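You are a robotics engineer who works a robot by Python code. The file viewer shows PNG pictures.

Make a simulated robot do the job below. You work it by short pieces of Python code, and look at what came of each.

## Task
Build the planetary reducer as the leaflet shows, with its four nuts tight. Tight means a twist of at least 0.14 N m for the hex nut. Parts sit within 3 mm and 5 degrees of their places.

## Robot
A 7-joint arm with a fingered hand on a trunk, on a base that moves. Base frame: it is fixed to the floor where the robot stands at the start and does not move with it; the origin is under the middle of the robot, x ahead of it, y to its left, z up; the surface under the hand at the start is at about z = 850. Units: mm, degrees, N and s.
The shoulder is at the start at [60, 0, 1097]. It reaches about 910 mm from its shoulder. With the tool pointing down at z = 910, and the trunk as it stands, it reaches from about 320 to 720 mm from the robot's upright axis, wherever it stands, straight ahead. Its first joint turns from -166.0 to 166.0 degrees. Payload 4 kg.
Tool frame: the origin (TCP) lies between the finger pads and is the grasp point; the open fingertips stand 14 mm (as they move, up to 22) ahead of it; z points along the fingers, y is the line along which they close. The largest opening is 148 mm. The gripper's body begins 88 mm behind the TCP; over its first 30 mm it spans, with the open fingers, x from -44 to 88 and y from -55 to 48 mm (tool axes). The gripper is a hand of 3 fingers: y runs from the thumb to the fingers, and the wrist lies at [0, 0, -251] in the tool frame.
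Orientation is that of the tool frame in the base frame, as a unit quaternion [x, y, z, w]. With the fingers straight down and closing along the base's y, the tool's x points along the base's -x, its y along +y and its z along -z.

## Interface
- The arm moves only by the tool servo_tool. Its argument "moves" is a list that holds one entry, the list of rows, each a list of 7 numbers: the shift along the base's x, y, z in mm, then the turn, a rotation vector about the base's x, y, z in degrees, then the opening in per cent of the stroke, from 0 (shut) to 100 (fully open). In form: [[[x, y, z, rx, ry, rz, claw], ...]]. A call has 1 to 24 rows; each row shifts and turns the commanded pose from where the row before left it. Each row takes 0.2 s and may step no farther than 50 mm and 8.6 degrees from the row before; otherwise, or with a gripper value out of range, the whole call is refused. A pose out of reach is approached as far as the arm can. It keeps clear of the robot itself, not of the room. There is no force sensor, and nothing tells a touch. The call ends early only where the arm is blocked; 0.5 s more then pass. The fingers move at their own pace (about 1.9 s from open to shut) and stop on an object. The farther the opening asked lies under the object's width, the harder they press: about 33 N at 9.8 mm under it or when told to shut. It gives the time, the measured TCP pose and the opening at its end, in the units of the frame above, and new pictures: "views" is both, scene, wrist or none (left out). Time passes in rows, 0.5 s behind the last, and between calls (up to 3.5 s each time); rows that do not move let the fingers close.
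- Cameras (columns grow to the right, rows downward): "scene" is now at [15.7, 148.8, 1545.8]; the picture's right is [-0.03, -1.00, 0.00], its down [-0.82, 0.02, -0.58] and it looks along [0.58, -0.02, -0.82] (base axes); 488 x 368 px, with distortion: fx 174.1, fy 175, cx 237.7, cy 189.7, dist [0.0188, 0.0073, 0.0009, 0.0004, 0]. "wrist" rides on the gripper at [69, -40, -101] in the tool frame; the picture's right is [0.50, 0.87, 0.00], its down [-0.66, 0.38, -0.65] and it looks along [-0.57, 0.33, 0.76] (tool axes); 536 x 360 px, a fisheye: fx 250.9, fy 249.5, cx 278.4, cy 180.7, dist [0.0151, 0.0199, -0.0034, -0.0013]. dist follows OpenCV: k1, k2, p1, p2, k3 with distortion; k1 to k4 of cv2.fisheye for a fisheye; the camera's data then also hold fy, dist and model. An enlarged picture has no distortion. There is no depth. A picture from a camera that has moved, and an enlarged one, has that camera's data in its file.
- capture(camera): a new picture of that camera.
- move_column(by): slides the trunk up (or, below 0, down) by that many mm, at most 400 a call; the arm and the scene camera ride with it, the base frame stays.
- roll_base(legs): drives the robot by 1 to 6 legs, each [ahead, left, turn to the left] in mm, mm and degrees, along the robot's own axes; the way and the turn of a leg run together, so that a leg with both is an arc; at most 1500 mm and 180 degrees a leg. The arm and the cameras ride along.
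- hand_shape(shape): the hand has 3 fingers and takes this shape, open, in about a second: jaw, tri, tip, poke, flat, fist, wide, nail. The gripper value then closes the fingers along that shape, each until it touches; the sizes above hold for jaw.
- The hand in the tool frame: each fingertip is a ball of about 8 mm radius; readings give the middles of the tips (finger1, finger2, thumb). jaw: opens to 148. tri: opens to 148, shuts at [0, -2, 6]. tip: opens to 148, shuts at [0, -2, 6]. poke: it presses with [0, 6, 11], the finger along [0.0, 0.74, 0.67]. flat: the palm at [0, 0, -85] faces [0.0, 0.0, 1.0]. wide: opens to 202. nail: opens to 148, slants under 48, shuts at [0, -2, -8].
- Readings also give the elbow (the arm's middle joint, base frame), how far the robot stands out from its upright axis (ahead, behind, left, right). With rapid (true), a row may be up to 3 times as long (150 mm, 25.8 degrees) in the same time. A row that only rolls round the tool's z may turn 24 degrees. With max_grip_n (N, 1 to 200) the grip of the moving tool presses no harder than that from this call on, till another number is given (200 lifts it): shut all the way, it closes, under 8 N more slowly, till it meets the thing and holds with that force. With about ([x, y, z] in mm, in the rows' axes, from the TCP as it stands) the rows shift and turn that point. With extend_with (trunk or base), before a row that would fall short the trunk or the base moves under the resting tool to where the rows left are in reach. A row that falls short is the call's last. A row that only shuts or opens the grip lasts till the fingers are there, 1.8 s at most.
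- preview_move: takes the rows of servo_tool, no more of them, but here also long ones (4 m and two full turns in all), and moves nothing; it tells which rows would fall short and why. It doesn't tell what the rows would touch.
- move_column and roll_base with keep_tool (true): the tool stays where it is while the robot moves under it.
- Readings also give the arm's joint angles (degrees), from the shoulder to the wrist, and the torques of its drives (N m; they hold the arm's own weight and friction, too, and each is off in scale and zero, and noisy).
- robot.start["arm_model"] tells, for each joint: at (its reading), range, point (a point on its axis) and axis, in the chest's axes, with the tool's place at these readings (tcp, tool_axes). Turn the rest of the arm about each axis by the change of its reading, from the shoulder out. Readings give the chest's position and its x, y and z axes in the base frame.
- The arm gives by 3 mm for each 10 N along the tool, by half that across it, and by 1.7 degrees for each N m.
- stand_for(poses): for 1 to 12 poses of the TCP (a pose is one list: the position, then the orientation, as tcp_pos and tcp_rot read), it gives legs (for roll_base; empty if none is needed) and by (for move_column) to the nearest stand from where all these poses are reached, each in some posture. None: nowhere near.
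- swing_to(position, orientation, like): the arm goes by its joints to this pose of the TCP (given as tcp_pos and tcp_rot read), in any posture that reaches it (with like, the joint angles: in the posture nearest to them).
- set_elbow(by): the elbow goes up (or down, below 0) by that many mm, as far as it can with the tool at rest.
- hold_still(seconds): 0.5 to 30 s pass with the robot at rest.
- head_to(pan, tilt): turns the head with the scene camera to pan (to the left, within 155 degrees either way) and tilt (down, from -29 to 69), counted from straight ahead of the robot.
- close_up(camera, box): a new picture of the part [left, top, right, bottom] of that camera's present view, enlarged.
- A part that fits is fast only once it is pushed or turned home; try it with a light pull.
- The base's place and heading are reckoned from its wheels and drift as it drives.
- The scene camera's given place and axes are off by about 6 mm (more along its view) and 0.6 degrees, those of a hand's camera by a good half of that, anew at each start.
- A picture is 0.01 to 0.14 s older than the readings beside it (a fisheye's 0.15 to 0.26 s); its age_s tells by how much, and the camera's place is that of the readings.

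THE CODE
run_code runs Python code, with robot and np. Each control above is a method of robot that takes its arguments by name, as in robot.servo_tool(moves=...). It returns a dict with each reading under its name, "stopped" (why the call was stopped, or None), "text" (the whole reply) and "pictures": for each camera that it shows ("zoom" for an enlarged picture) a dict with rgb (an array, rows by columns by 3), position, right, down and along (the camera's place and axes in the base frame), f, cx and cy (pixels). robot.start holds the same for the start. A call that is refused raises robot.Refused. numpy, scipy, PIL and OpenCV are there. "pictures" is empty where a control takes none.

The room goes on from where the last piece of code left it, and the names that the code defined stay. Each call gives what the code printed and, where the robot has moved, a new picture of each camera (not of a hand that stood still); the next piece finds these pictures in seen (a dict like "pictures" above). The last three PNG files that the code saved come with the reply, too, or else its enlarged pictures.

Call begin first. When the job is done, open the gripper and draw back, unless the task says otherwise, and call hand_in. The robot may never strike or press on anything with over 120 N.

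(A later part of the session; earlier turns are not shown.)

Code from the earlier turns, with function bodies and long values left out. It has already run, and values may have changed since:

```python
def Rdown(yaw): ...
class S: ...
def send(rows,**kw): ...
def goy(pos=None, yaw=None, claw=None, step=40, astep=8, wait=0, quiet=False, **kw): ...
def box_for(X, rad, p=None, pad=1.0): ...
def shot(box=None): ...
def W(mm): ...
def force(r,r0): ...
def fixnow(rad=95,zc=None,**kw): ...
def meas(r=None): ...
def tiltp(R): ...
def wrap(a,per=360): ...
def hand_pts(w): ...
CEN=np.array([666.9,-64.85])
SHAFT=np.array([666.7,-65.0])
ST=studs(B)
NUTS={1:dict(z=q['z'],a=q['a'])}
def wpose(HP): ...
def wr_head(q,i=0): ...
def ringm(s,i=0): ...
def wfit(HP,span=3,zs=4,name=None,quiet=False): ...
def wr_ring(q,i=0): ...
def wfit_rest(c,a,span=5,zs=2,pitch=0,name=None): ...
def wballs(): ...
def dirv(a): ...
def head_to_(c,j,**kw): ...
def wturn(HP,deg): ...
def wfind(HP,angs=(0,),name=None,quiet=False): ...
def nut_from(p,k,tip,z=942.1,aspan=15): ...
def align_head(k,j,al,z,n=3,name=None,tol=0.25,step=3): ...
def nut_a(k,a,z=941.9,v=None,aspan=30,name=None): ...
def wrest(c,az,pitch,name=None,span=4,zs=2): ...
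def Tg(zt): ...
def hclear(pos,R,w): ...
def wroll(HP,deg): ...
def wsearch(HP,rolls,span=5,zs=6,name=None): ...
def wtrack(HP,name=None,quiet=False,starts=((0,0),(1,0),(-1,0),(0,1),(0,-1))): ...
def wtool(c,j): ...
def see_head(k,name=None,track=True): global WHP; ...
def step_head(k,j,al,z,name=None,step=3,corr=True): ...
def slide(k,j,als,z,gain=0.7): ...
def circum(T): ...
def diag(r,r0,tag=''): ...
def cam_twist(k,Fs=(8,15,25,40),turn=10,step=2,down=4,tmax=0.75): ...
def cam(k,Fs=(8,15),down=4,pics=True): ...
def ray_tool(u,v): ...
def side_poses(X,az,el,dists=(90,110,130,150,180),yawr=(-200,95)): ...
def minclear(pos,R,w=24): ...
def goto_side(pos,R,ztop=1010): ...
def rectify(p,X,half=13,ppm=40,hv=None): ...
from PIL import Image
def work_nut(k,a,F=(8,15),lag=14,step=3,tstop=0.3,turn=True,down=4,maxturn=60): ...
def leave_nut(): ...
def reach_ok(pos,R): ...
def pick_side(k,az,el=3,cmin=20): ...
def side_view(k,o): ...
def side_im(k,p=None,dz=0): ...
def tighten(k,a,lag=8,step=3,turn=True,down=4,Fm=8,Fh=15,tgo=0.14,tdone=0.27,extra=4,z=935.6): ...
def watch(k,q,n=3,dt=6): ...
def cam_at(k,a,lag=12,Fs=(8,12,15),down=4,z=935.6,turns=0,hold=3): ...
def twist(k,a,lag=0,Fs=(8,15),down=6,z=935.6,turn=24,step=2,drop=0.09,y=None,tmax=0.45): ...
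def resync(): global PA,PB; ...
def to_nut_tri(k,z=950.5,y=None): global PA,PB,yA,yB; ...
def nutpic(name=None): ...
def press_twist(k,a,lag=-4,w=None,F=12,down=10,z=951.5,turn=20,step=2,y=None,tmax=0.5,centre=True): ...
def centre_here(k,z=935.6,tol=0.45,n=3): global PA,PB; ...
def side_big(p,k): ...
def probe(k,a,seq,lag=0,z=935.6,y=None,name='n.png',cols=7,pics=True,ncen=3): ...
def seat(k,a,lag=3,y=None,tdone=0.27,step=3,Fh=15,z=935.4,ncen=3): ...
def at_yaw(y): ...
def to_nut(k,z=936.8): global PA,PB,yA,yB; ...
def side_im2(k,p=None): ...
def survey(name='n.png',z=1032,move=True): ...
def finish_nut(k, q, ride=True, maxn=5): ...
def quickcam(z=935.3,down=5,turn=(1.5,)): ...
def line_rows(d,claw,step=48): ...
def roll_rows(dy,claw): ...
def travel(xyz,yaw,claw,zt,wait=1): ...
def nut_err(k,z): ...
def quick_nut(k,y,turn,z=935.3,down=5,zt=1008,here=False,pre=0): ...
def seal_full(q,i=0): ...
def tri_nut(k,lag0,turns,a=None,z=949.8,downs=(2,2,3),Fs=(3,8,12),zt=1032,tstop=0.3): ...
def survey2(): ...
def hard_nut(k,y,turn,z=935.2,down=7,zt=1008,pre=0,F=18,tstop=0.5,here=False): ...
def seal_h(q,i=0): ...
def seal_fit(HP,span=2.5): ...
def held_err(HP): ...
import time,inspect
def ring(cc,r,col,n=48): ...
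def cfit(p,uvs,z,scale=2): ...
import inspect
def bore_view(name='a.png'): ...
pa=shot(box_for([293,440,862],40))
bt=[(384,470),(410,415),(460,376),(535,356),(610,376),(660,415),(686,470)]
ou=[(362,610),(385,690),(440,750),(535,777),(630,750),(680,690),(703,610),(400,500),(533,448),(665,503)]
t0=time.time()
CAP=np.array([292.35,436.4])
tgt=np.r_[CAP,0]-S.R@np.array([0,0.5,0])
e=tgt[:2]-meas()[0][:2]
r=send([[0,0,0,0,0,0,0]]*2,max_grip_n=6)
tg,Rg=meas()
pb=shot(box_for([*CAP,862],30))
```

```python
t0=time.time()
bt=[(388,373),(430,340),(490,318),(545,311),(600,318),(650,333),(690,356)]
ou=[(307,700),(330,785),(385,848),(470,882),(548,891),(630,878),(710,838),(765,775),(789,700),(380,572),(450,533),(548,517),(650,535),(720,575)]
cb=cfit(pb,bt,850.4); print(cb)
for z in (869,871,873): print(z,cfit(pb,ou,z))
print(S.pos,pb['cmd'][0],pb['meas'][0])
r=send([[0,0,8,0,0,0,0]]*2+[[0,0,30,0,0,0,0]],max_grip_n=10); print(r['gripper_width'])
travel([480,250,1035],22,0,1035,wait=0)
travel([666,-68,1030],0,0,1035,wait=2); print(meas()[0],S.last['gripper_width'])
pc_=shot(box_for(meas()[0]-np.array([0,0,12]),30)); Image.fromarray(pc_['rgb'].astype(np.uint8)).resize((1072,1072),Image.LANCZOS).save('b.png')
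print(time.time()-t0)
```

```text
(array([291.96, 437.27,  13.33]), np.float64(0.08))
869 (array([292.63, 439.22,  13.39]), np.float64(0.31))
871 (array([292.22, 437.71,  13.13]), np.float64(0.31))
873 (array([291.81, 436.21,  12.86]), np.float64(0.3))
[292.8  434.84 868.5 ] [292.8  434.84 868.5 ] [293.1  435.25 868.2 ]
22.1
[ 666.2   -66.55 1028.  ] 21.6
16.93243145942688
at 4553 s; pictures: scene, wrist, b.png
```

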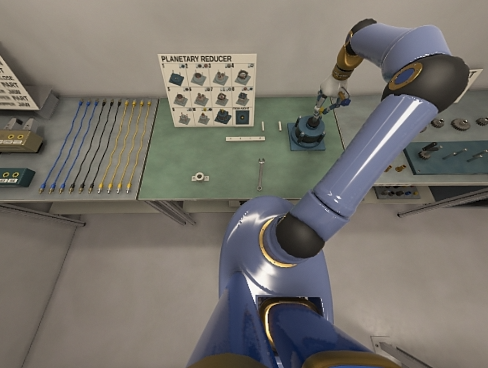

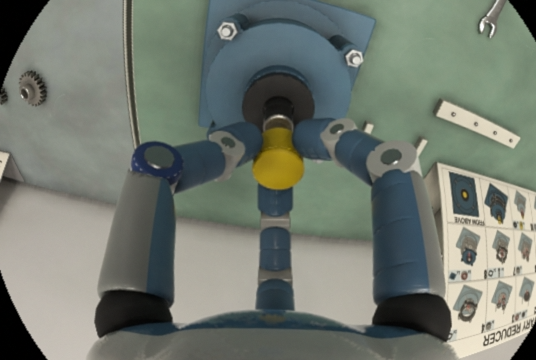

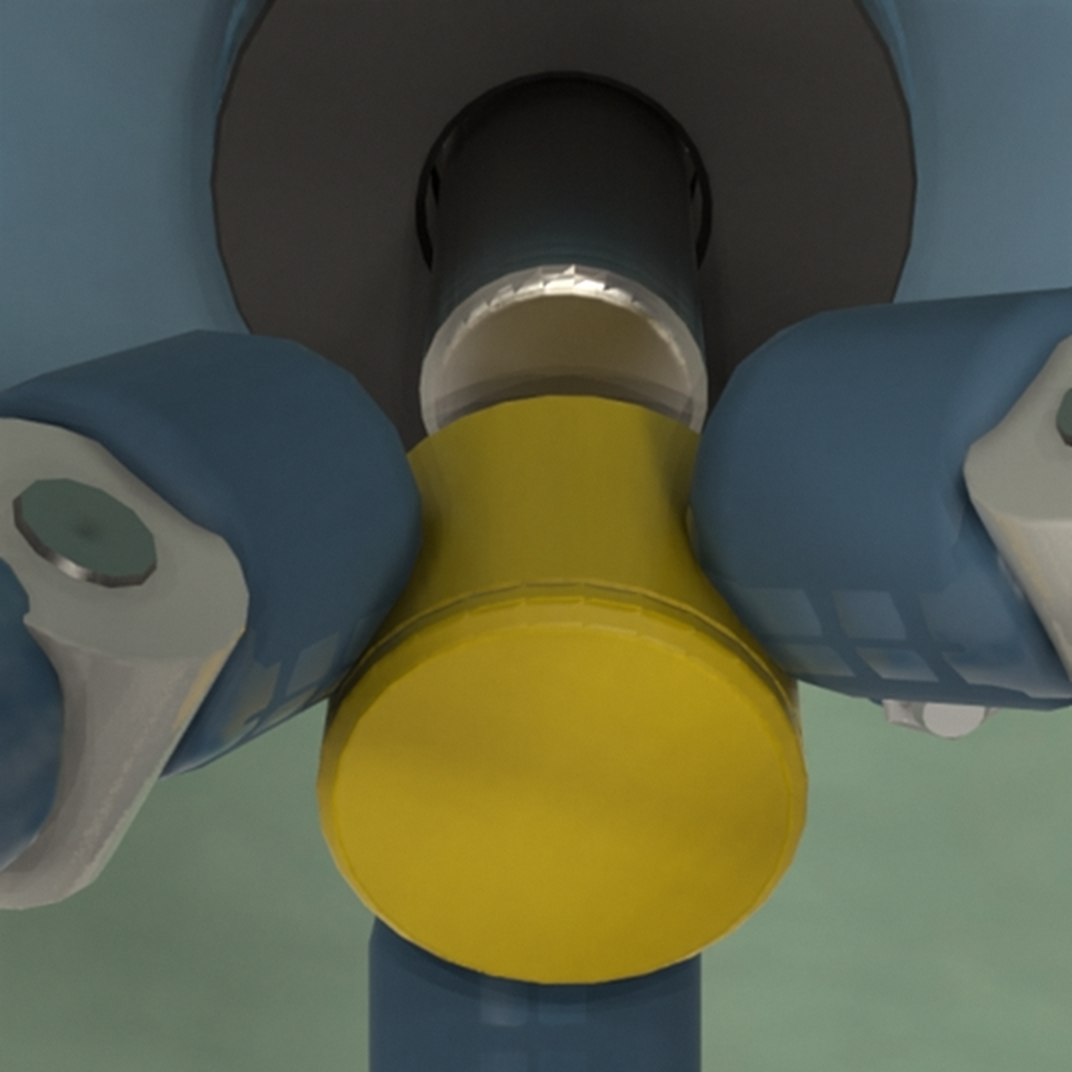

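```python
bt=[(412,452),(460,418),(510,400),(560,394),(620,400),(670,416),(700,434)]
ou=[(318,785),(335,860),(390,932),(475,974),(563,984),(650,971),(730,935),(785,868),(807,790),(390,655),(465,613),(563,597),(665,618),(735,660)]
sh=[(421,385),(432,345),(460,305),(510,275),(565,265),(620,274),(670,305),(698,345),(708,390),(425,420),(705,420)]
so=[(211,185),(218,260),(248,330),(893,300),(910,255),(917,180),(905,90),(868,10),(262,10),(228,80)]
print('tcp',pc_['meas'][0],S.pos,pc_['position'])
for z in (1008.5,1010.2,1012): print('bot',z,cfit(pc_,bt,z))
for z in (1029,1030.8,1032.5): print('top',z,cfit(pc_,ou,z))
for z in (988,989.5,991): print('shaft',z,cfit(pc_,sh,z))
for z in (957,959.2,961): print('seal',z,cfit(pc_,so,z))
print(np.round(tiltp(meas()[1]@np.diag([1,-1,-1])),2))
```

```text
tcp [ 666.2   -66.55 1028.  ] [ 666.2   -66.55 1028.  ] [ 599.8 -103.1 1131. ]
bot 1008.5 (array([667.93, -63.57,  12.9 ]), np.float64(0.04))
bot 1010.2 (array([666.99, -64.12,  12.72]), np.float64(0.04))
bot 1012 (array([665.99, -64.7 ,  12.53]), np.float64(0.04))
top 1029 (array([669.2 , -63.22,  13.46]), np.float64(0.17))
top 1030.8 (array([667.98, -63.92,  13.22]), np.float64(0.16))
top 1032.5 (array([666.82, -64.59,  13.  ]), np.float64(0.16))
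shaft 988 (array([666.69, -64.41,   9.7 ]), np.float64(0.05))
shaft 989.5 (array([665.99, -64.82,   9.6 ]), np.float64(0.05))
shaft 991 (array([665.28, -65.22,   9.49]), np.float64(0.05))
seal 957 (array([667.41, -64.03,  27.4 ]), np.float64(0.2))
seal 959.2 (array([666.55, -64.52,  27.05]), np.float64(0.2))
seal 961 (array([665.85, -64.93,  26.77]), np.float64(0.19))
[ 0.23 -0.57]
at 4553 s; pictures: none, as the robot has not moved
```

```python
t0=time.time()
tg=meas()[0]+np.array([-0.9,-0.6,0])
r0=goy([tg[0],tg[1],1015],step=6,wait=1,quiet=True); print(meas()[0],S.pos)
pc_=shot(box_for(meas()[0]-np.array([0,0,18]),30)); Image.fromarray((255*(pc_['rgb']/255.)**0.7).astype(np.uint8)).resize((1072,1072),Image.LANCZOS).save('b.png')
print(time.time()-t0)
```

```text
[ 665.8   -67.95 1015.5 ] [ 665.3   -67.15 1015.  ]
5.189499616622925
at 4554 s; pictures: scene, wrist, b.png
```

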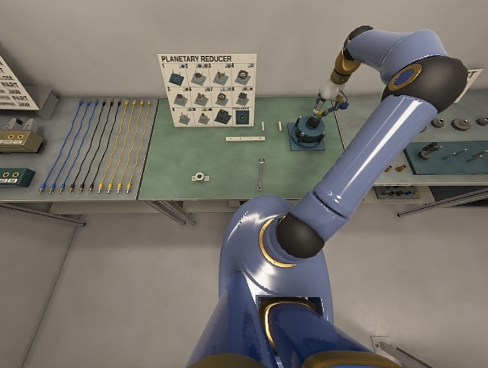

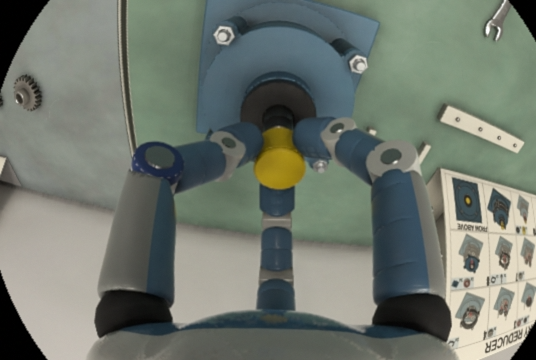

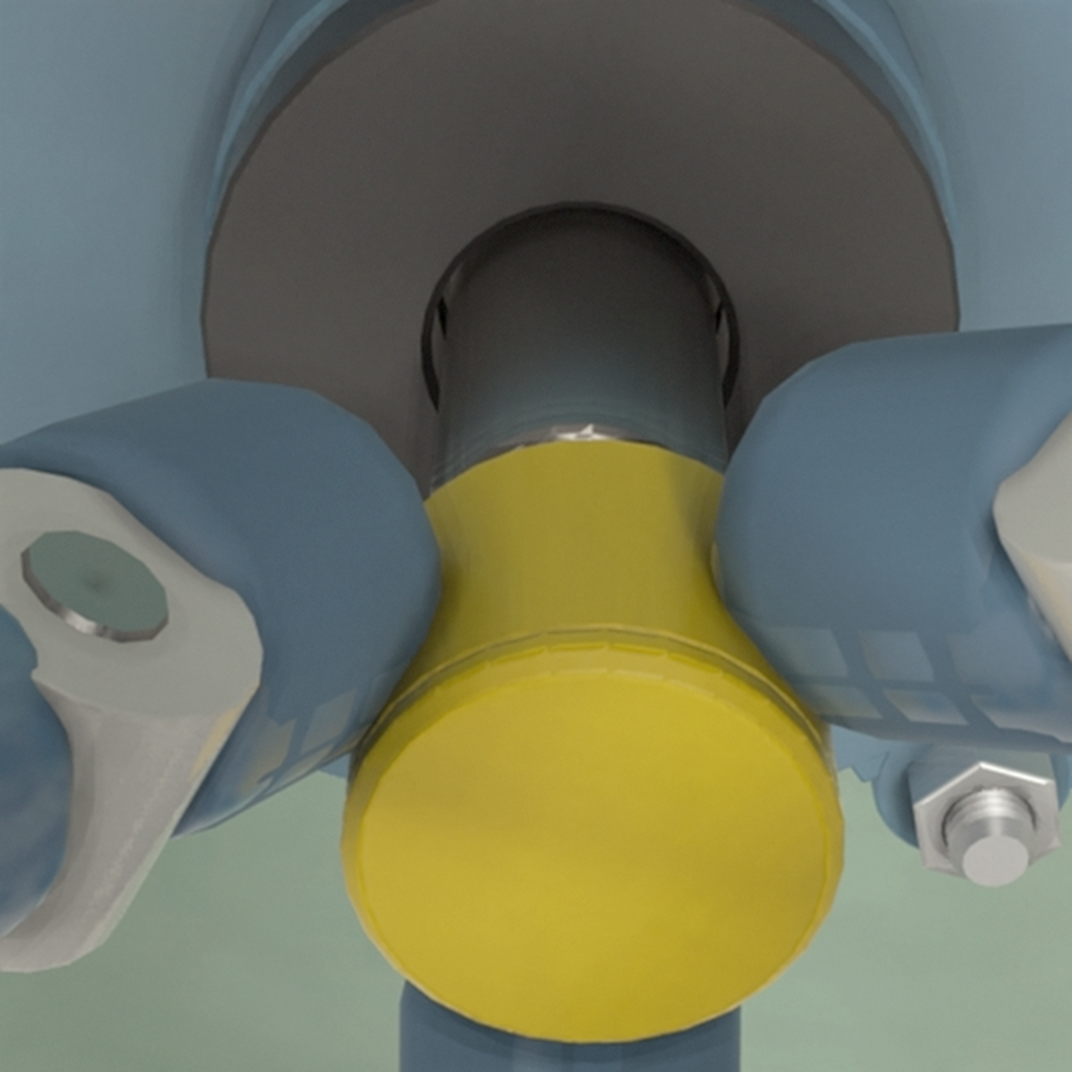

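```python
t0=time.time()
bt=[(428,498),(480,462),(535,444),(590,439),(640,444),(690,458),(724,474)]
ou=[(341,850),(360,920),(415,990),(505,1033),(595,1043),(680,1030),(760,993),(822,925),(844,845),(415,703),(495,659),(593,643),(695,664),(765,706)]
so=[(202,315),(207,370),(208,260),(235,175),(320,68),(420,8),(745,8),(840,68),(922,175),(952,255),(960,320)]
si=[(421,345),(432,292),(475,238),(530,209),(581,201),(635,210),(688,240),(729,295),(740,345),(436,405),(727,403)]
a=cfit(pc_,bt,997.7); b=cfit(pc_,ou,1018.6); c1=cfit(pc_,so,959.2); c2=cfit(pc_,si,959.5); print(a,b,c1,c2)
for z in (958,):print(cfit(pc_,so,z))
```

```text
(array([666.16, -64.19,  13.41]), np.float64(0.07)) (array([665.95, -64.37,  13.15]), np.float64(0.24)) (array([667.31, -64.18,  26.9 ]), np.float64(0.16)) (array([666.79, -64.48,  11.28]), np.float64(0.11))
(array([667.83, -63.88,  27.11]), np.float64(0.16))
at 4554 s; pictures: none, as the robot has not moved
```

```python
t0=time.time()
r0=send([[0.4,-0.25,-2.5,0,0,0,0],[0,0,-2,0,0,0,0]]); print(S.pos,meas()[0])
for dz,n in ((-4,2),(-4,2),(-5,2)):
    r=send([[0,0,dz/n,0,0,a,0] for a in (-3,3)]); F=force(r,r0); print(r['gripper_width'],S.pos,meas()[0],np.round(F,1))
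    if meas()[0][2]-S.pos[2]>1.8: break
pc_=shot(box_for(meas()[0]-np.array([0,0,18]),30)); Image.fromarray((255*(pc_['rgb']/255.)**0.7).astype(np.uint8)).resize((1072,1072),Image.LANCZOS).save('b.png')
print(time.time()-t0)
```

```text
[ 665.7  -67.4 1010.5] [ 665.9   -66.85 1010.  ]
21.3 [ 665.7  -67.4 1006.5] [ 665.6   -67.05 1006.5 ] [-0.3  0.1  0.6]
21.3 [ 665.7  -67.4 1002.5] [ 665.9   -68.55 1002.5 ] [-0.2  0.2  0.8]
21.3 [665.7 -67.4 997.5] [666.4  -66.05 997.6 ] [-0.1  0.1 -0. ]
10.815800428390503
at 4557 s; pictures: scene, wrist, b.png
```

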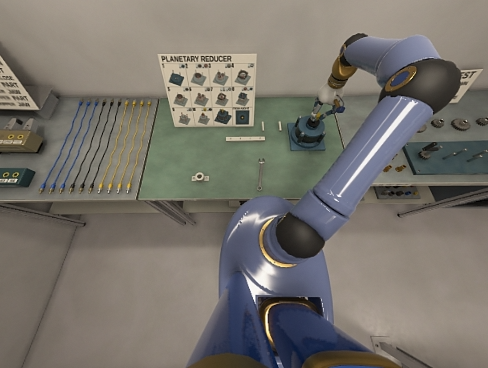

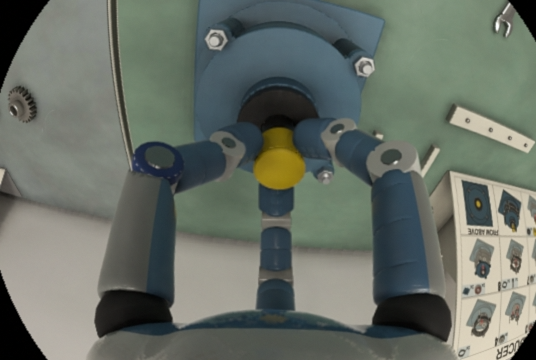

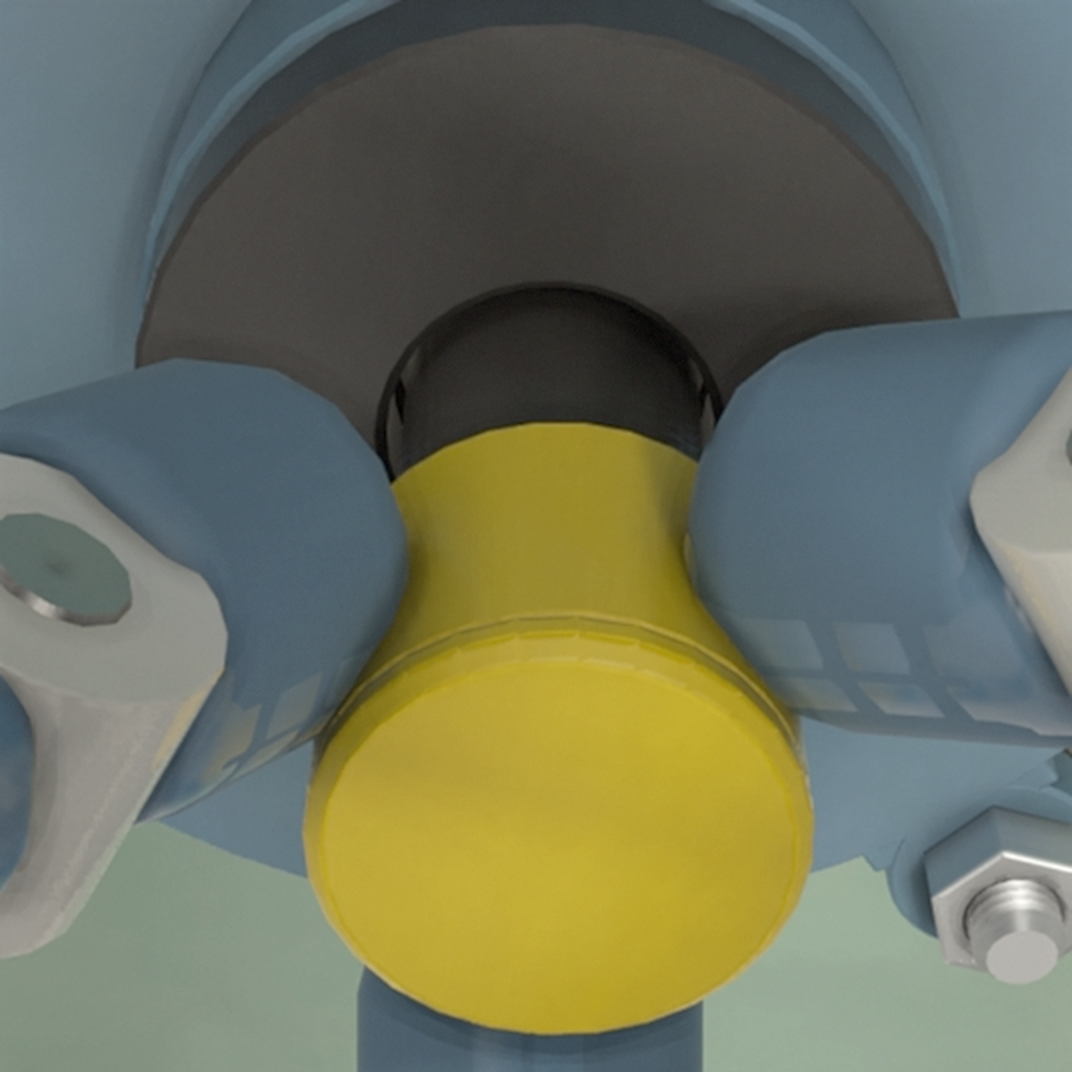

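```python
t0=time.time()
for dz in (-5,-3,-2,-2,-2):
    r=send([[0,0,dz,0,0,0,0]]); F=force(r,r0); print(r['gripper_width'],S.pos,meas()[0],np.round(F,1),round(time.time()-t0))
    if meas()[0][2]-S.pos[2]>1.5 or F[2]>5: break
pc_=shot(box_for(meas()[0]-np.array([0,0,18]),30)); Image.fromarray((255*(pc_['rgb']/255.)**0.7).astype(np.uint8)).resize((1072,1072),Image.LANCZOS).save('b.png')
print(time.time()-t0)
```

```text
21.3 [665.7 -67.4 992.5] [665.9  -67.55 991.8 ] [0.4 0.3 0.7] 2
21.3 [665.7 -67.4 989.5] [667.1  -68.25 989.8 ] [-0.2  0.1  0.8] 6
21.3 [665.7 -67.4 987.5] [665.5  -67.15 989.1 ] [ 0.4 -0.   2.2] 10
12.380578517913818
at 4558 s; pictures: scene, wrist, b.png
```

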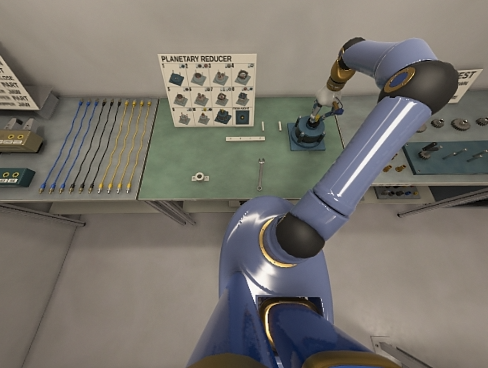

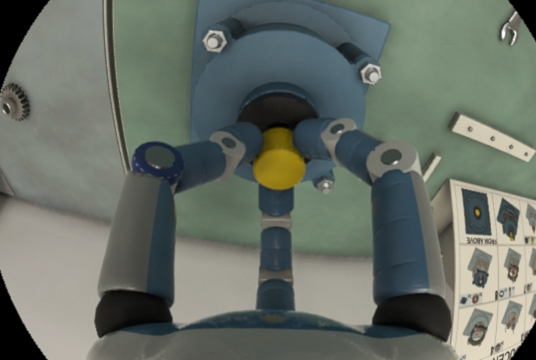

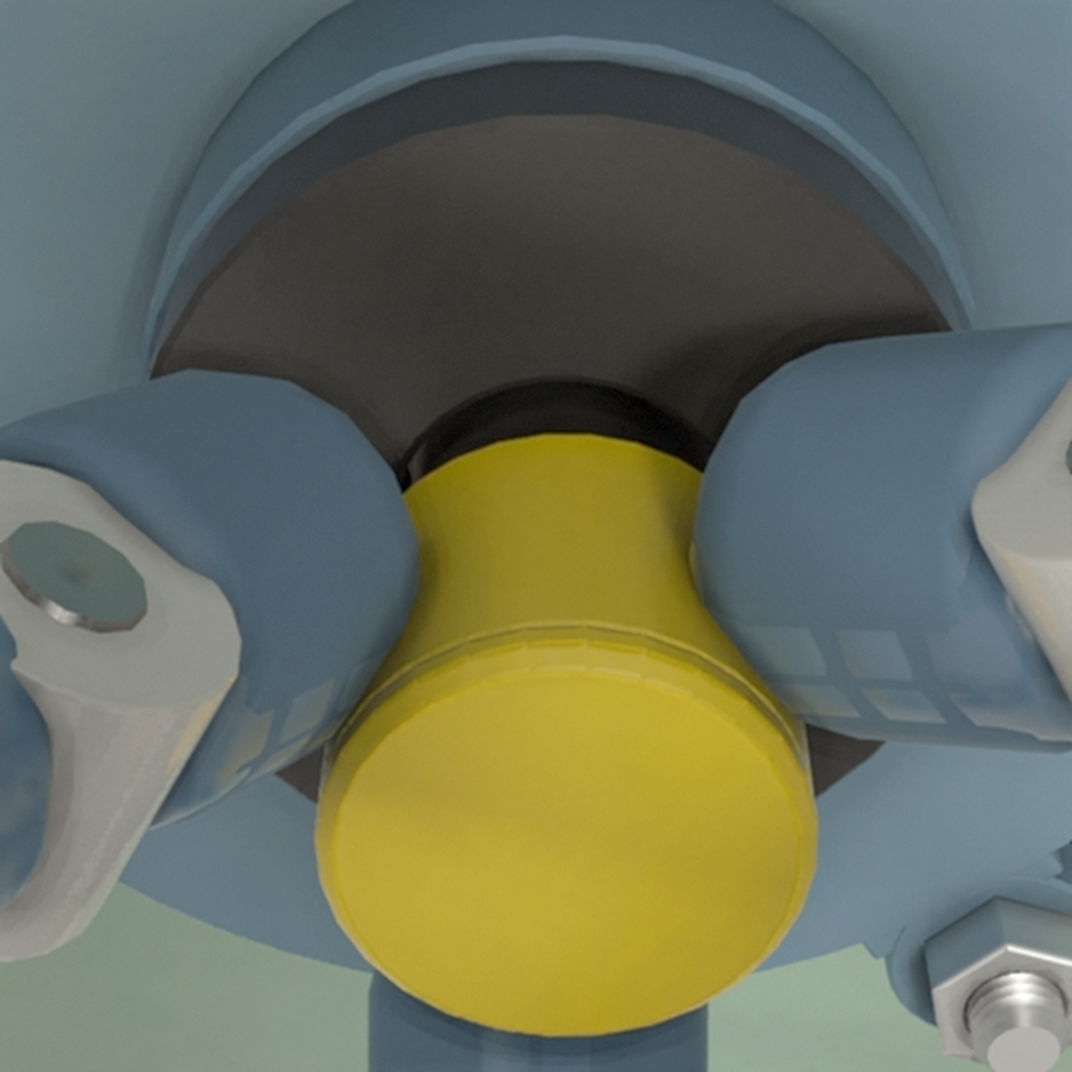

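```python
t0=time.time()
r=send([[0,0,-2,0,0,0,0]]); print(r['gripper_width'],S.pos,meas()[0],np.round(force(r,r0),1),round(time.time()-t0))
r=send([[0,0,3,0,0,0,W(30)],[0,0,1,0,0,0,W(38)],[0,0,20,0,0,0,W(38)],[0,0,23,0,0,0,W(38)]]); print(S.pos,round(time.time()-t0))
o=survey2(); print(o)
p2=shot(box_for([*SHAFT,955],75)); Image.fromarray((255*(p2['rgb']/255.)**0.7).astype(np.uint8)).resize((1072,1072),Image.LANCZOS).save('b.png')
print(time.time()-t0)
```

```text
21.4 [665.7 -67.4 985.5] [665.6  -67.15 989.1 ] [0.3 0.  5.6] 2
[ 665.7  -67.4 1032.5] 9
 t=4562 {0: 41.3, 1: 49.3, 2: 48.1, 3: 9.7} inl [0.64, 0.68, 0.74, 0.62] fix 0.68
{0: 41.3, 1: 49.3, 2: 48.1, 3: 9.7}
29.099055528640747
at 4565 s; pictures: scene, wrist, b.png
```

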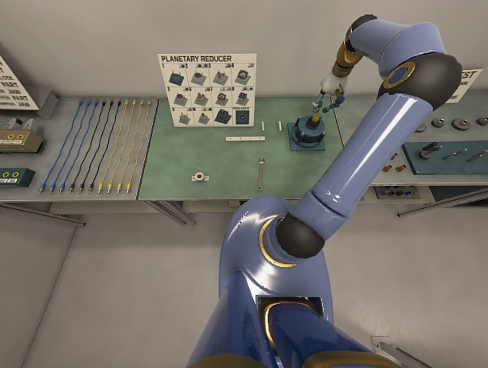

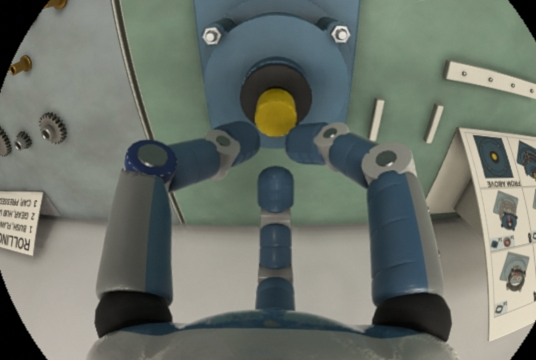

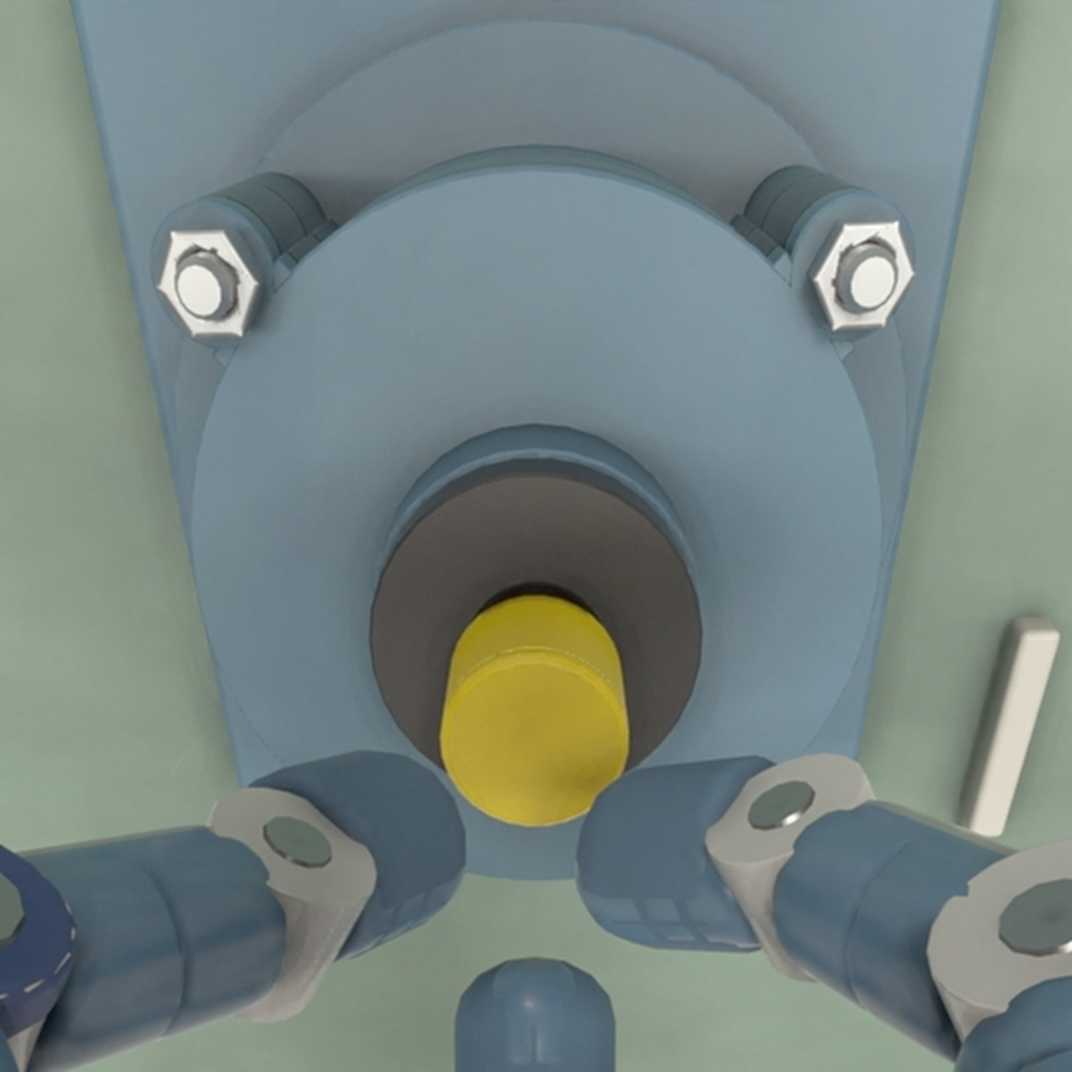

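```python
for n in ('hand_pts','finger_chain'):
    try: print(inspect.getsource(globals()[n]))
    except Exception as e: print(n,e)
def clr(pos,R,w):
    P=np.asarray(hand_pts(w)); X=pos+P[:,:3]@R.T; rr=P[:,3]
    def cy(c,r,zt): return float(np.round((np.sqrt(np.maximum(np.linalg.norm(X[:,:2]-np.asarray(c)[:2],axis=1)-r,0)**2+np.maximum(X[:,2]-zt,0)**2)-rr).min(),1))
    return cy(CEN,27.8,959.5),cy(CEN,13.3,993),cy(CEN,61,936)
for y in (-117,-130,-140,-147,-160,-177,-195,-207,-215):
    print(y,[clr(np.r_[ST[3],z],Rdown(y),w) for z,w in ((949.8,22),(948,8),(940,8))])
```

```text
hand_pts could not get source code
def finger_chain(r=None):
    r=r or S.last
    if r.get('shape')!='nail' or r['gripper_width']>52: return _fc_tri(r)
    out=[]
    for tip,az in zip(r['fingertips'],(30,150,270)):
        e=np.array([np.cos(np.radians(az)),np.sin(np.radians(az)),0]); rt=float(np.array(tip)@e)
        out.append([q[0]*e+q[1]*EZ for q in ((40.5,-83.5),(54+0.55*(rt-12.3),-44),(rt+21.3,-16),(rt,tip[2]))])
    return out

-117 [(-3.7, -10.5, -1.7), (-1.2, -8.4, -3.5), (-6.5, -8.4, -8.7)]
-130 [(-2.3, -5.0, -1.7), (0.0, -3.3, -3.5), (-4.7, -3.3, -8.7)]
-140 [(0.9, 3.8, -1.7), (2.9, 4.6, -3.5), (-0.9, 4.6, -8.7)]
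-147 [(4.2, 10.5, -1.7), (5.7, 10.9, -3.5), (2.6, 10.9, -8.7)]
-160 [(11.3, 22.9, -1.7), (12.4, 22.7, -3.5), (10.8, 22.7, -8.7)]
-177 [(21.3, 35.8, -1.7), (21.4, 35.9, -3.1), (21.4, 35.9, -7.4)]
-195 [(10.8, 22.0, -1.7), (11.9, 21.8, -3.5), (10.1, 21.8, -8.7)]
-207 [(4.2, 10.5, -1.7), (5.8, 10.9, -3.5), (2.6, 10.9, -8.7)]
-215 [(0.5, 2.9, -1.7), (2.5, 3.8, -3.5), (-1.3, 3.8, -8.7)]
at 4565 s; pictures: none, as the robot has not moved
```

```python
GCN=np.array([-0.3,-0.1,6.])
def tri2(k,y,run,turns,z=949.8,F2=20,d2=4,zt=1032,tstop=0.3):
    t_=time.time()
    g=Rdown(y)@GCN; travel(np.r_[ST[k]-g[:2],968],y,W(22),zt,wait=2)
    e,v=nut_err(k,952.5); assert np.linalg.norm(e[:2])<4
    send([[e[0],e[1],e[2]/2,0,0,0,W(22)],[0,0,e[2]/2,0,0,0,W(22)]]+[[0]*6+[W(22)]]*2)
    e,v=nut_err(k,z); assert np.linalg.norm(e[:2])<3; q=nut_a(k,NUTS[k]['a'],v=v); print(' nut',k,'y %.1f a %.1f lag %.1f err'%(y,q['a']%60,wrap(q['a']-y,60)),np.round(e,1)); T=[]; r0=S.last; pk=[0]
    def n(r,tag):
        t,Rt=meas(r); tp=np.array(r['fingertips']); tq=r['joint torques'][6]-0.04; pk[0]=max(pk[0],tq); T.append('%s:%.2f/z%.1f/r%.1f/%.0fN'%(tag,tq,(t+tp@Rt.T)[:,2].mean()-900,circum(tp)[1],force(r,r0)[2])); return tq
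    send([[e[0],e[1],0,0,0,0,W(22)],[0,0,e[2],0,0,0,W(22)],[0]*6+[W(22)]]+[[0]*7]*3+[[0,0,-1,0,0,0,0]]*2,max_grip_n=3)
    m=int(max(1,np.ceil(run/8.5)))
    n(send([[0,0,-1,0,0,0,0]]*2+[[0,0,0,0,0,-run/m,0]]*m,max_grip_n=8),'F8'); S.yaw-=run
    tq=n(send([[0,0,-(3+d2)/3,0,0,0,0]]*3,max_grip_n=F2),'F%d'%F2)
    for x in turns:
        if tq>tstop or (pk[0]>0.17 and tq<pk[0]-0.06): break
        r=send([[0,0,0,0,0,-x,0]]); S.yaw-=x; tq=n(r,'%.0f'%S.yaw)
        if r['stopped']: break
    dn=7+d2; send([[0,0,dn/2,0,0,0,W(22)],[0,0,dn/2,0,0,0,W(22)],[0,0,12,0,0,0,W(22)]]); print('  ',' '.join(T),'wall %.0f'%(time.time()-t_)); return pk[0]
tri2(3,-169,28,(3,3,3,3))
o=survey2()
```

```text
nut 3 y -169.0 a 10.2 lag -0.8 err [ 0.8 -0.4 -2.4]
   F8:0.04/z47.8/r8.1/14N F20:0.03/z47.6/r7.2/27N -200:-0.01/z47.6/r7.2/27N -203:0.24/z47.4/r7.1/28N -206:0.27/z47.6/r7.7/27N -209:0.27/z47.7/r7.7/27N wall 98
 t=4582 {0: 42.2, 1: 48.6, 2: 49.8, 3: 37.8} inl [0.53, 0.44, 0.41, 0.47] fix 0.56
at 4584 s; pictures: scene, wrist, 5730_zoom.png, 5731_zoom.png, 5732_zoom.png
```

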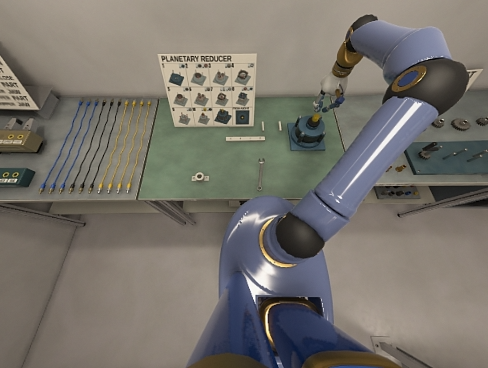

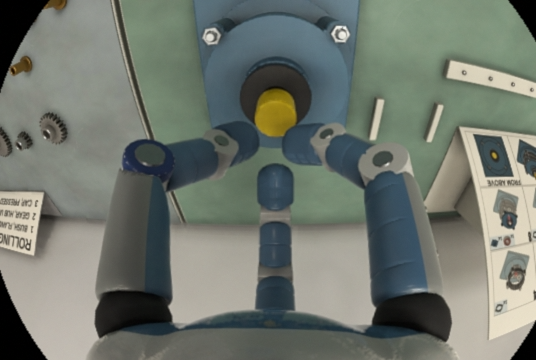

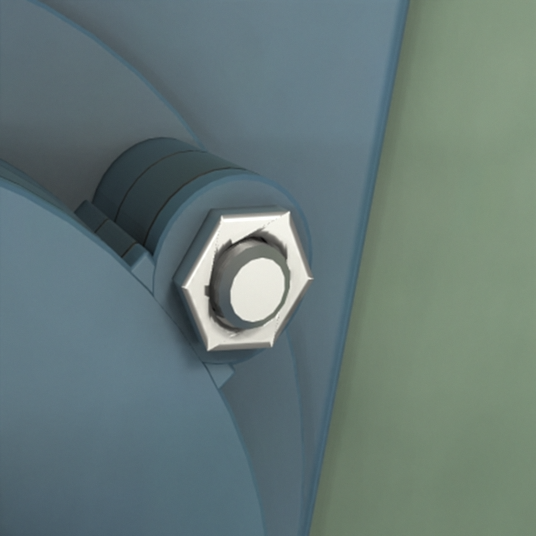

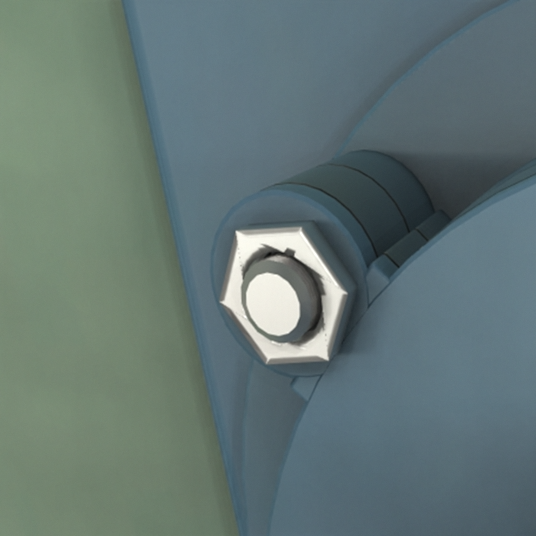

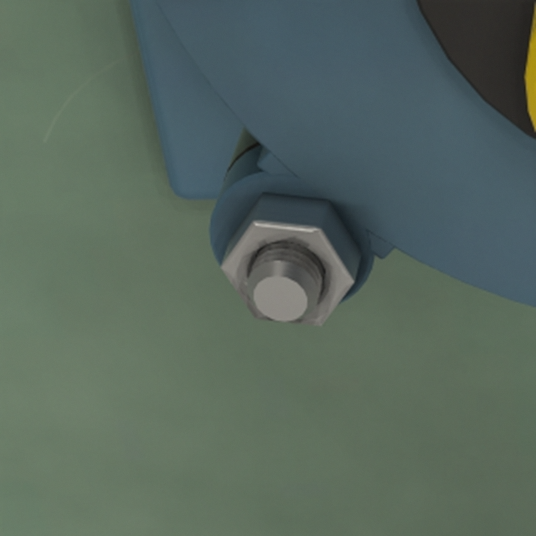

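```python
tri2(1,-10,2,(3,3,3,3,3),tstop=0.33)
o=survey2()
```

```text
(reading)
  (reading)
 nut 1 y -10.0 a 49.9 lag -0.1 err [ 0.   0.1 -2.6]
STOPPED stopped in row 1: the arm was blocked; the commanded pose is now the measured one
clock: 4594.3
tcp_pos: [605.0, -27.2, 954.0]
tcp_rot: [0.184, 0.983, 0.002, 0.009]
gripper_width: 2.9
shape: tri
fingertips: [[4.8, 4.2, 3.5], [-5.4, 6.3, 5.1], [0.5, -4.4, 4.1]]
joint angles: [44.6, 44.9, 39.3, 94.8, -34.4, 52.0, -43.1]
joint torques: [1.14, -14.46, 2.75, -4.44, -0.22, -0.56, 0.03]
elbow: [347.2, -128.4, 1377.0]
joints allow a turn about the tool's z of: [280.0, -150.0]
trunk travel left (down, up): [-592.0, -2.0]
robot x, y, heading: [44.4, -54.5, 17.8]
stands out: [593.0, 341.0, 330.0, 309.0]
chest position: [43.9, -51.8, 1156.9]
chest axes: [[0.9523, 0.305, 0.0008], [-0.305, 0.9523, -0.0004], [-0.0009, 0.0001, 1.0]]
head pan, tilt: [0.0, 68.7]
stopped in row 1: the arm was blocked; the commanded pose is now the measured one
   F8:0.02/z47.8/r8.5/21N F20:-0.03/z47.9/r7.6/37N -15:0.08/z46.4/r7.9/38N -18:0.15/z47.9/r7.4/39N -21:-0.01/z49.8/r6.3/5N wall 93
 t=4599 {0: 43.0, 1: 43.7, 2: 50.4, 3: 50.2} inl [0.65, 0.66, 0.64, 0.62] fix 0.69
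at 4601 s; pictures: scene, wrist, 5751_zoom.png, 5752_zoom.png, 5753_zoom.png
```

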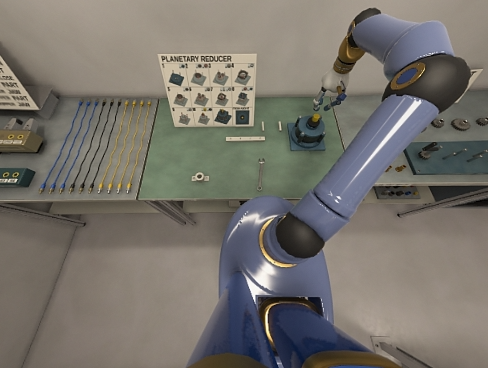

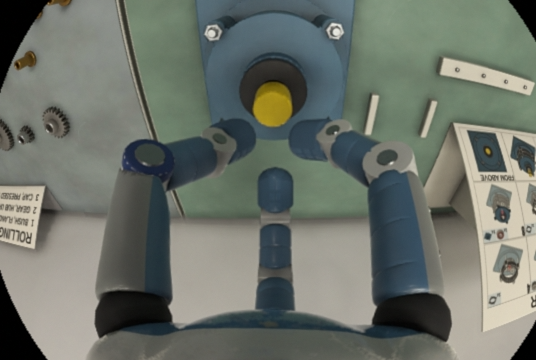

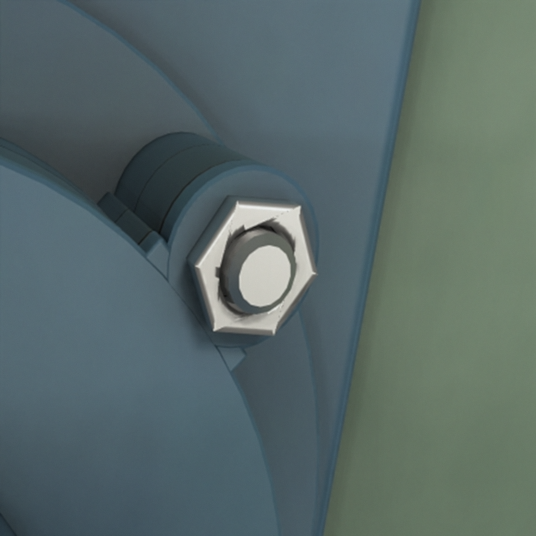

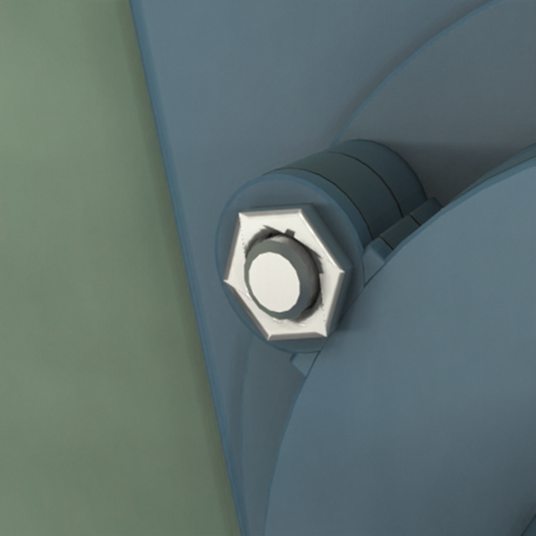

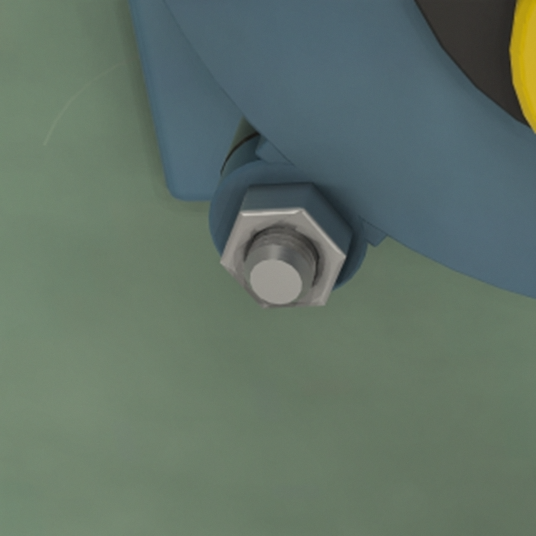

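```python
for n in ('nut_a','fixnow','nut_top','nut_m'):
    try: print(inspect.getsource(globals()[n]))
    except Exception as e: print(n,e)
t_=time.time()
k=2;y=-10.
g=Rdown(y)@GCN; travel(np.r_[ST[k]-g[:2],968],y,W(22),1032,wait=2)
e,v=nut_err(k,952.5); print(e,v['q_'])
send([[e[0],e[1],e[2]/2,0,0,0,W(22)],[0,0,e[2]/2,0,0,0,W(22)]]+[[0]*6+[W(22)]]*2)
e,v=nut_err(k,949.8); print(e,v['q_'],v['tool'][0],meas()[0]); q=nut_a(k,NUTS[k]['a'],v=v); print(q,ST[k])
Image.fromarray(np.asarray(S.im).astype(np.uint8)).save('a.png'); print(time.time()-t_)
```

```text
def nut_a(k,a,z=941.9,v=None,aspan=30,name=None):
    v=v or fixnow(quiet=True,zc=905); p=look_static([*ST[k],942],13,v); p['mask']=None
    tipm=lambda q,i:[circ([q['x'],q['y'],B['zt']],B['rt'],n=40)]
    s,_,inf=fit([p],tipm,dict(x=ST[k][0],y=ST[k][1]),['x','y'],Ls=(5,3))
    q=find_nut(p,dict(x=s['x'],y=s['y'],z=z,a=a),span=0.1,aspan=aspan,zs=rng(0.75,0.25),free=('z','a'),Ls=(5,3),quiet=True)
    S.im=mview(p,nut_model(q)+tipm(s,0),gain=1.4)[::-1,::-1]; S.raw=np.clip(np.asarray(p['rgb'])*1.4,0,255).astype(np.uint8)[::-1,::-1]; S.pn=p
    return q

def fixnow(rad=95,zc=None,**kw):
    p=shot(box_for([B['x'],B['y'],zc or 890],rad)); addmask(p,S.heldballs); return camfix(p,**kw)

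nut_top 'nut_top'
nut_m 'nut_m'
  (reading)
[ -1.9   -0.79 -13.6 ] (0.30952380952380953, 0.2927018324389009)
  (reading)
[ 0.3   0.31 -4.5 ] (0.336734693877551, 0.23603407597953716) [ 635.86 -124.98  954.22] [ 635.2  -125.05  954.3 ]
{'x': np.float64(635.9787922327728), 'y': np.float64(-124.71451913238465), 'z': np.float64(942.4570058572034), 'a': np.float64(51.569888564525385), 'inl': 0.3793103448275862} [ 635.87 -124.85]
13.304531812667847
at 4604 s; pictures: scene, wrist, a.png
```

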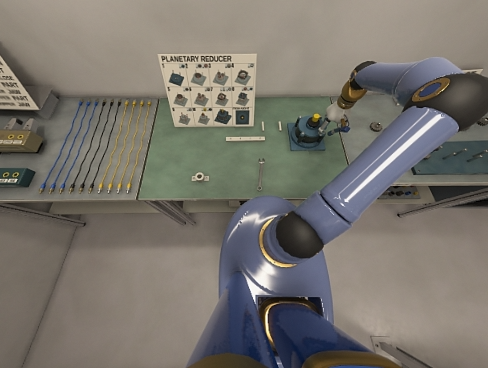

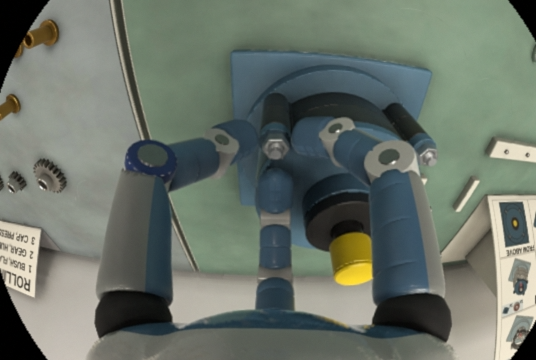

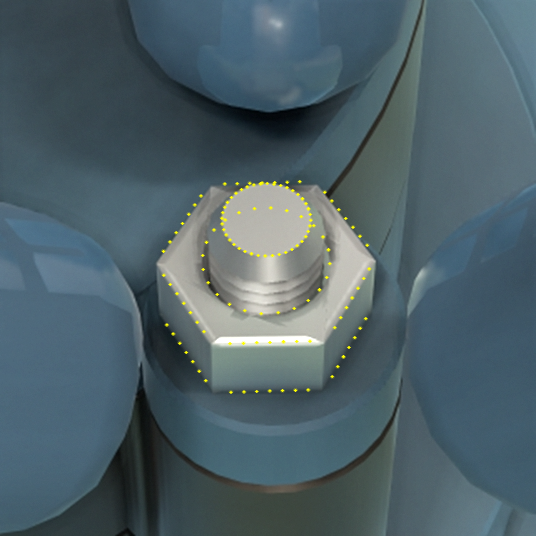

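```python
def direct(k,z):
    d=meas()[0]-S.pos
    if np.linalg.norm(d)>1.6: S.pos=S.pos+d
    v=fixnow(quiet=True,zc=905,span=3); t,Rt=v['tool']; q=nut_a(k,NUTS[k]['a'],v=v); tm=meas()[0]
    dz=t[2]-tm[2]
    e=np.array([q['x']-(t+Rt@GCN)[0],q['y']-(t+Rt@GCN)[1],z-t[2]])
    print('   fix %.2f'%v['q_'][0],'vs reading',np.round(t-tm,1),'stud',np.round([q['x']-ST[k][0],q['y']-ST[k][1]],1),'nut z %.1f a %.1f inl %.2f'%(q['z'],q['a']%60,q['inl']),'e',np.round(e,1))
    assert np.linalg.norm(t-tm)<4.5 and np.linalg.norm(e[:2])<4.5
    return e,q
def tri_go(k,y,zt=1032):
    g=Rdown(y)@GCN; travel(np.r_[ST[k]-g[:2],966],y,W(22),zt,wait=2)
    e,v=nut_err(k,953.5); assert np.linalg.norm(e[:2])<4
    send([[e[0],e[1],e[2]/2,0,0,0,W(22)],[0,0,e[2]/2,0,0,0,W(22)]]+[[0]*6+[W(22)]]*2)
def tri_tw(k,run,turns,z=949.8,F2=20,FZ=27,tstop=0.22):
    t_=time.time()
    e,q=direct(k,z); print(' nut',k,'y %.1f lag %.1f'%(S.yaw,wrap(q['a']-S.yaw,60))); T=[]; r0=S.last; pk=[0]; fz=[0]
    def n(r,tag):
        t,Rt=meas(r); tp=np.array(r['fingertips']); tq=r['joint torques'][6]-0.04; pk[0]=max(pk[0],tq); fz[0]=force(r,r0)[2]; cc,rr=circum(tp)
        T.append('%s:%.2f/z%.1f/r%.1f/%.0fN/c%.1f,%.1f'%(tag,tq,(t+tp@Rt.T)[:,2].mean()-900,rr,fz[0],cc[0],cc[1])); return tq
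    send([[e[0],e[1],0,0,0,0,W(22)],[0,0,e[2],0,0,0,W(22)],[0]*6+[W(22)]]+[[0]*7]*3+[[0,0,-1,0,0,0,0]]*2,max_grip_n=3)
    m=int(max(1,np.ceil(run/8.5)))
    n(send([[0,0,-1,0,0,0,0]]*2+[[0,0,0,0,0,-run/m,0]]*m,max_grip_n=8),'F8'); S.yaw-=run
    d=float(np.clip((FZ-fz[0])/1.9,2,8.5))
    r=send([[0,0,-d/3,0,0,0,0]]*3,max_grip_n=F2); tq=n(r,'F%d'%F2)
    for x in turns:
        if r['stopped'] or tq>tstop or (pk[0]>0.15 and tq<pk[0]-0.06): break
        r=send([[0,0,0,0,0,-x,0]]); S.yaw-=x; tq=n(r,'%.0f'%S.yaw)
    dn=4+d; send([[0,0,dn/2,0,0,0,W(22)],[0,0,dn/2,0,0,0,W(22)],[0,0,12,0,0,0,W(22)]]); print('  ',' '.join(T),'wall %.0f'%(time.time()-t_)); return pk[0]
tri_tw(2,12,(3,2.5,2.5,2.5,2.5))
o=survey2()
```

```text
fix 0.33 vs reading [ 0.7  0.1 -0.1] stud [0.1 0.1] nut z 942.5 a 51.5 inl 0.39 e [-0.2  0.4 -4.4]
 nut 2 y -10.0 lag 1.5
   F8:0.10/z47.2/r9.0/18N/c-0.1,-0.6 F20:0.12/z47.7/r8.3/29N/c-1.0,0.8 -25:0.05/z49.0/r9.4/28N/c0.9,6.5 -28:0.03/z49.5/r9.0/33N/c1.7,6.8 -30:0.09/z49.5/r9.0/32N/c1.7,6.8 -32:0.14/z49.7/r8.6/33N/c1.8,6.3 -35:0.06/z49.8/r10.1/34N/c3.0,7.6 wall 70
 t=4616 {0: 43.3, 1: 43.7, 2: 47.3, 3: 54.1} inl [0.62, 0.67, 0.68, 0.61] fix 0.71
at 4618 s; pictures: scene, wrist, 5777_zoom.png, 5778_zoom.png, 5779_zoom.png
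```

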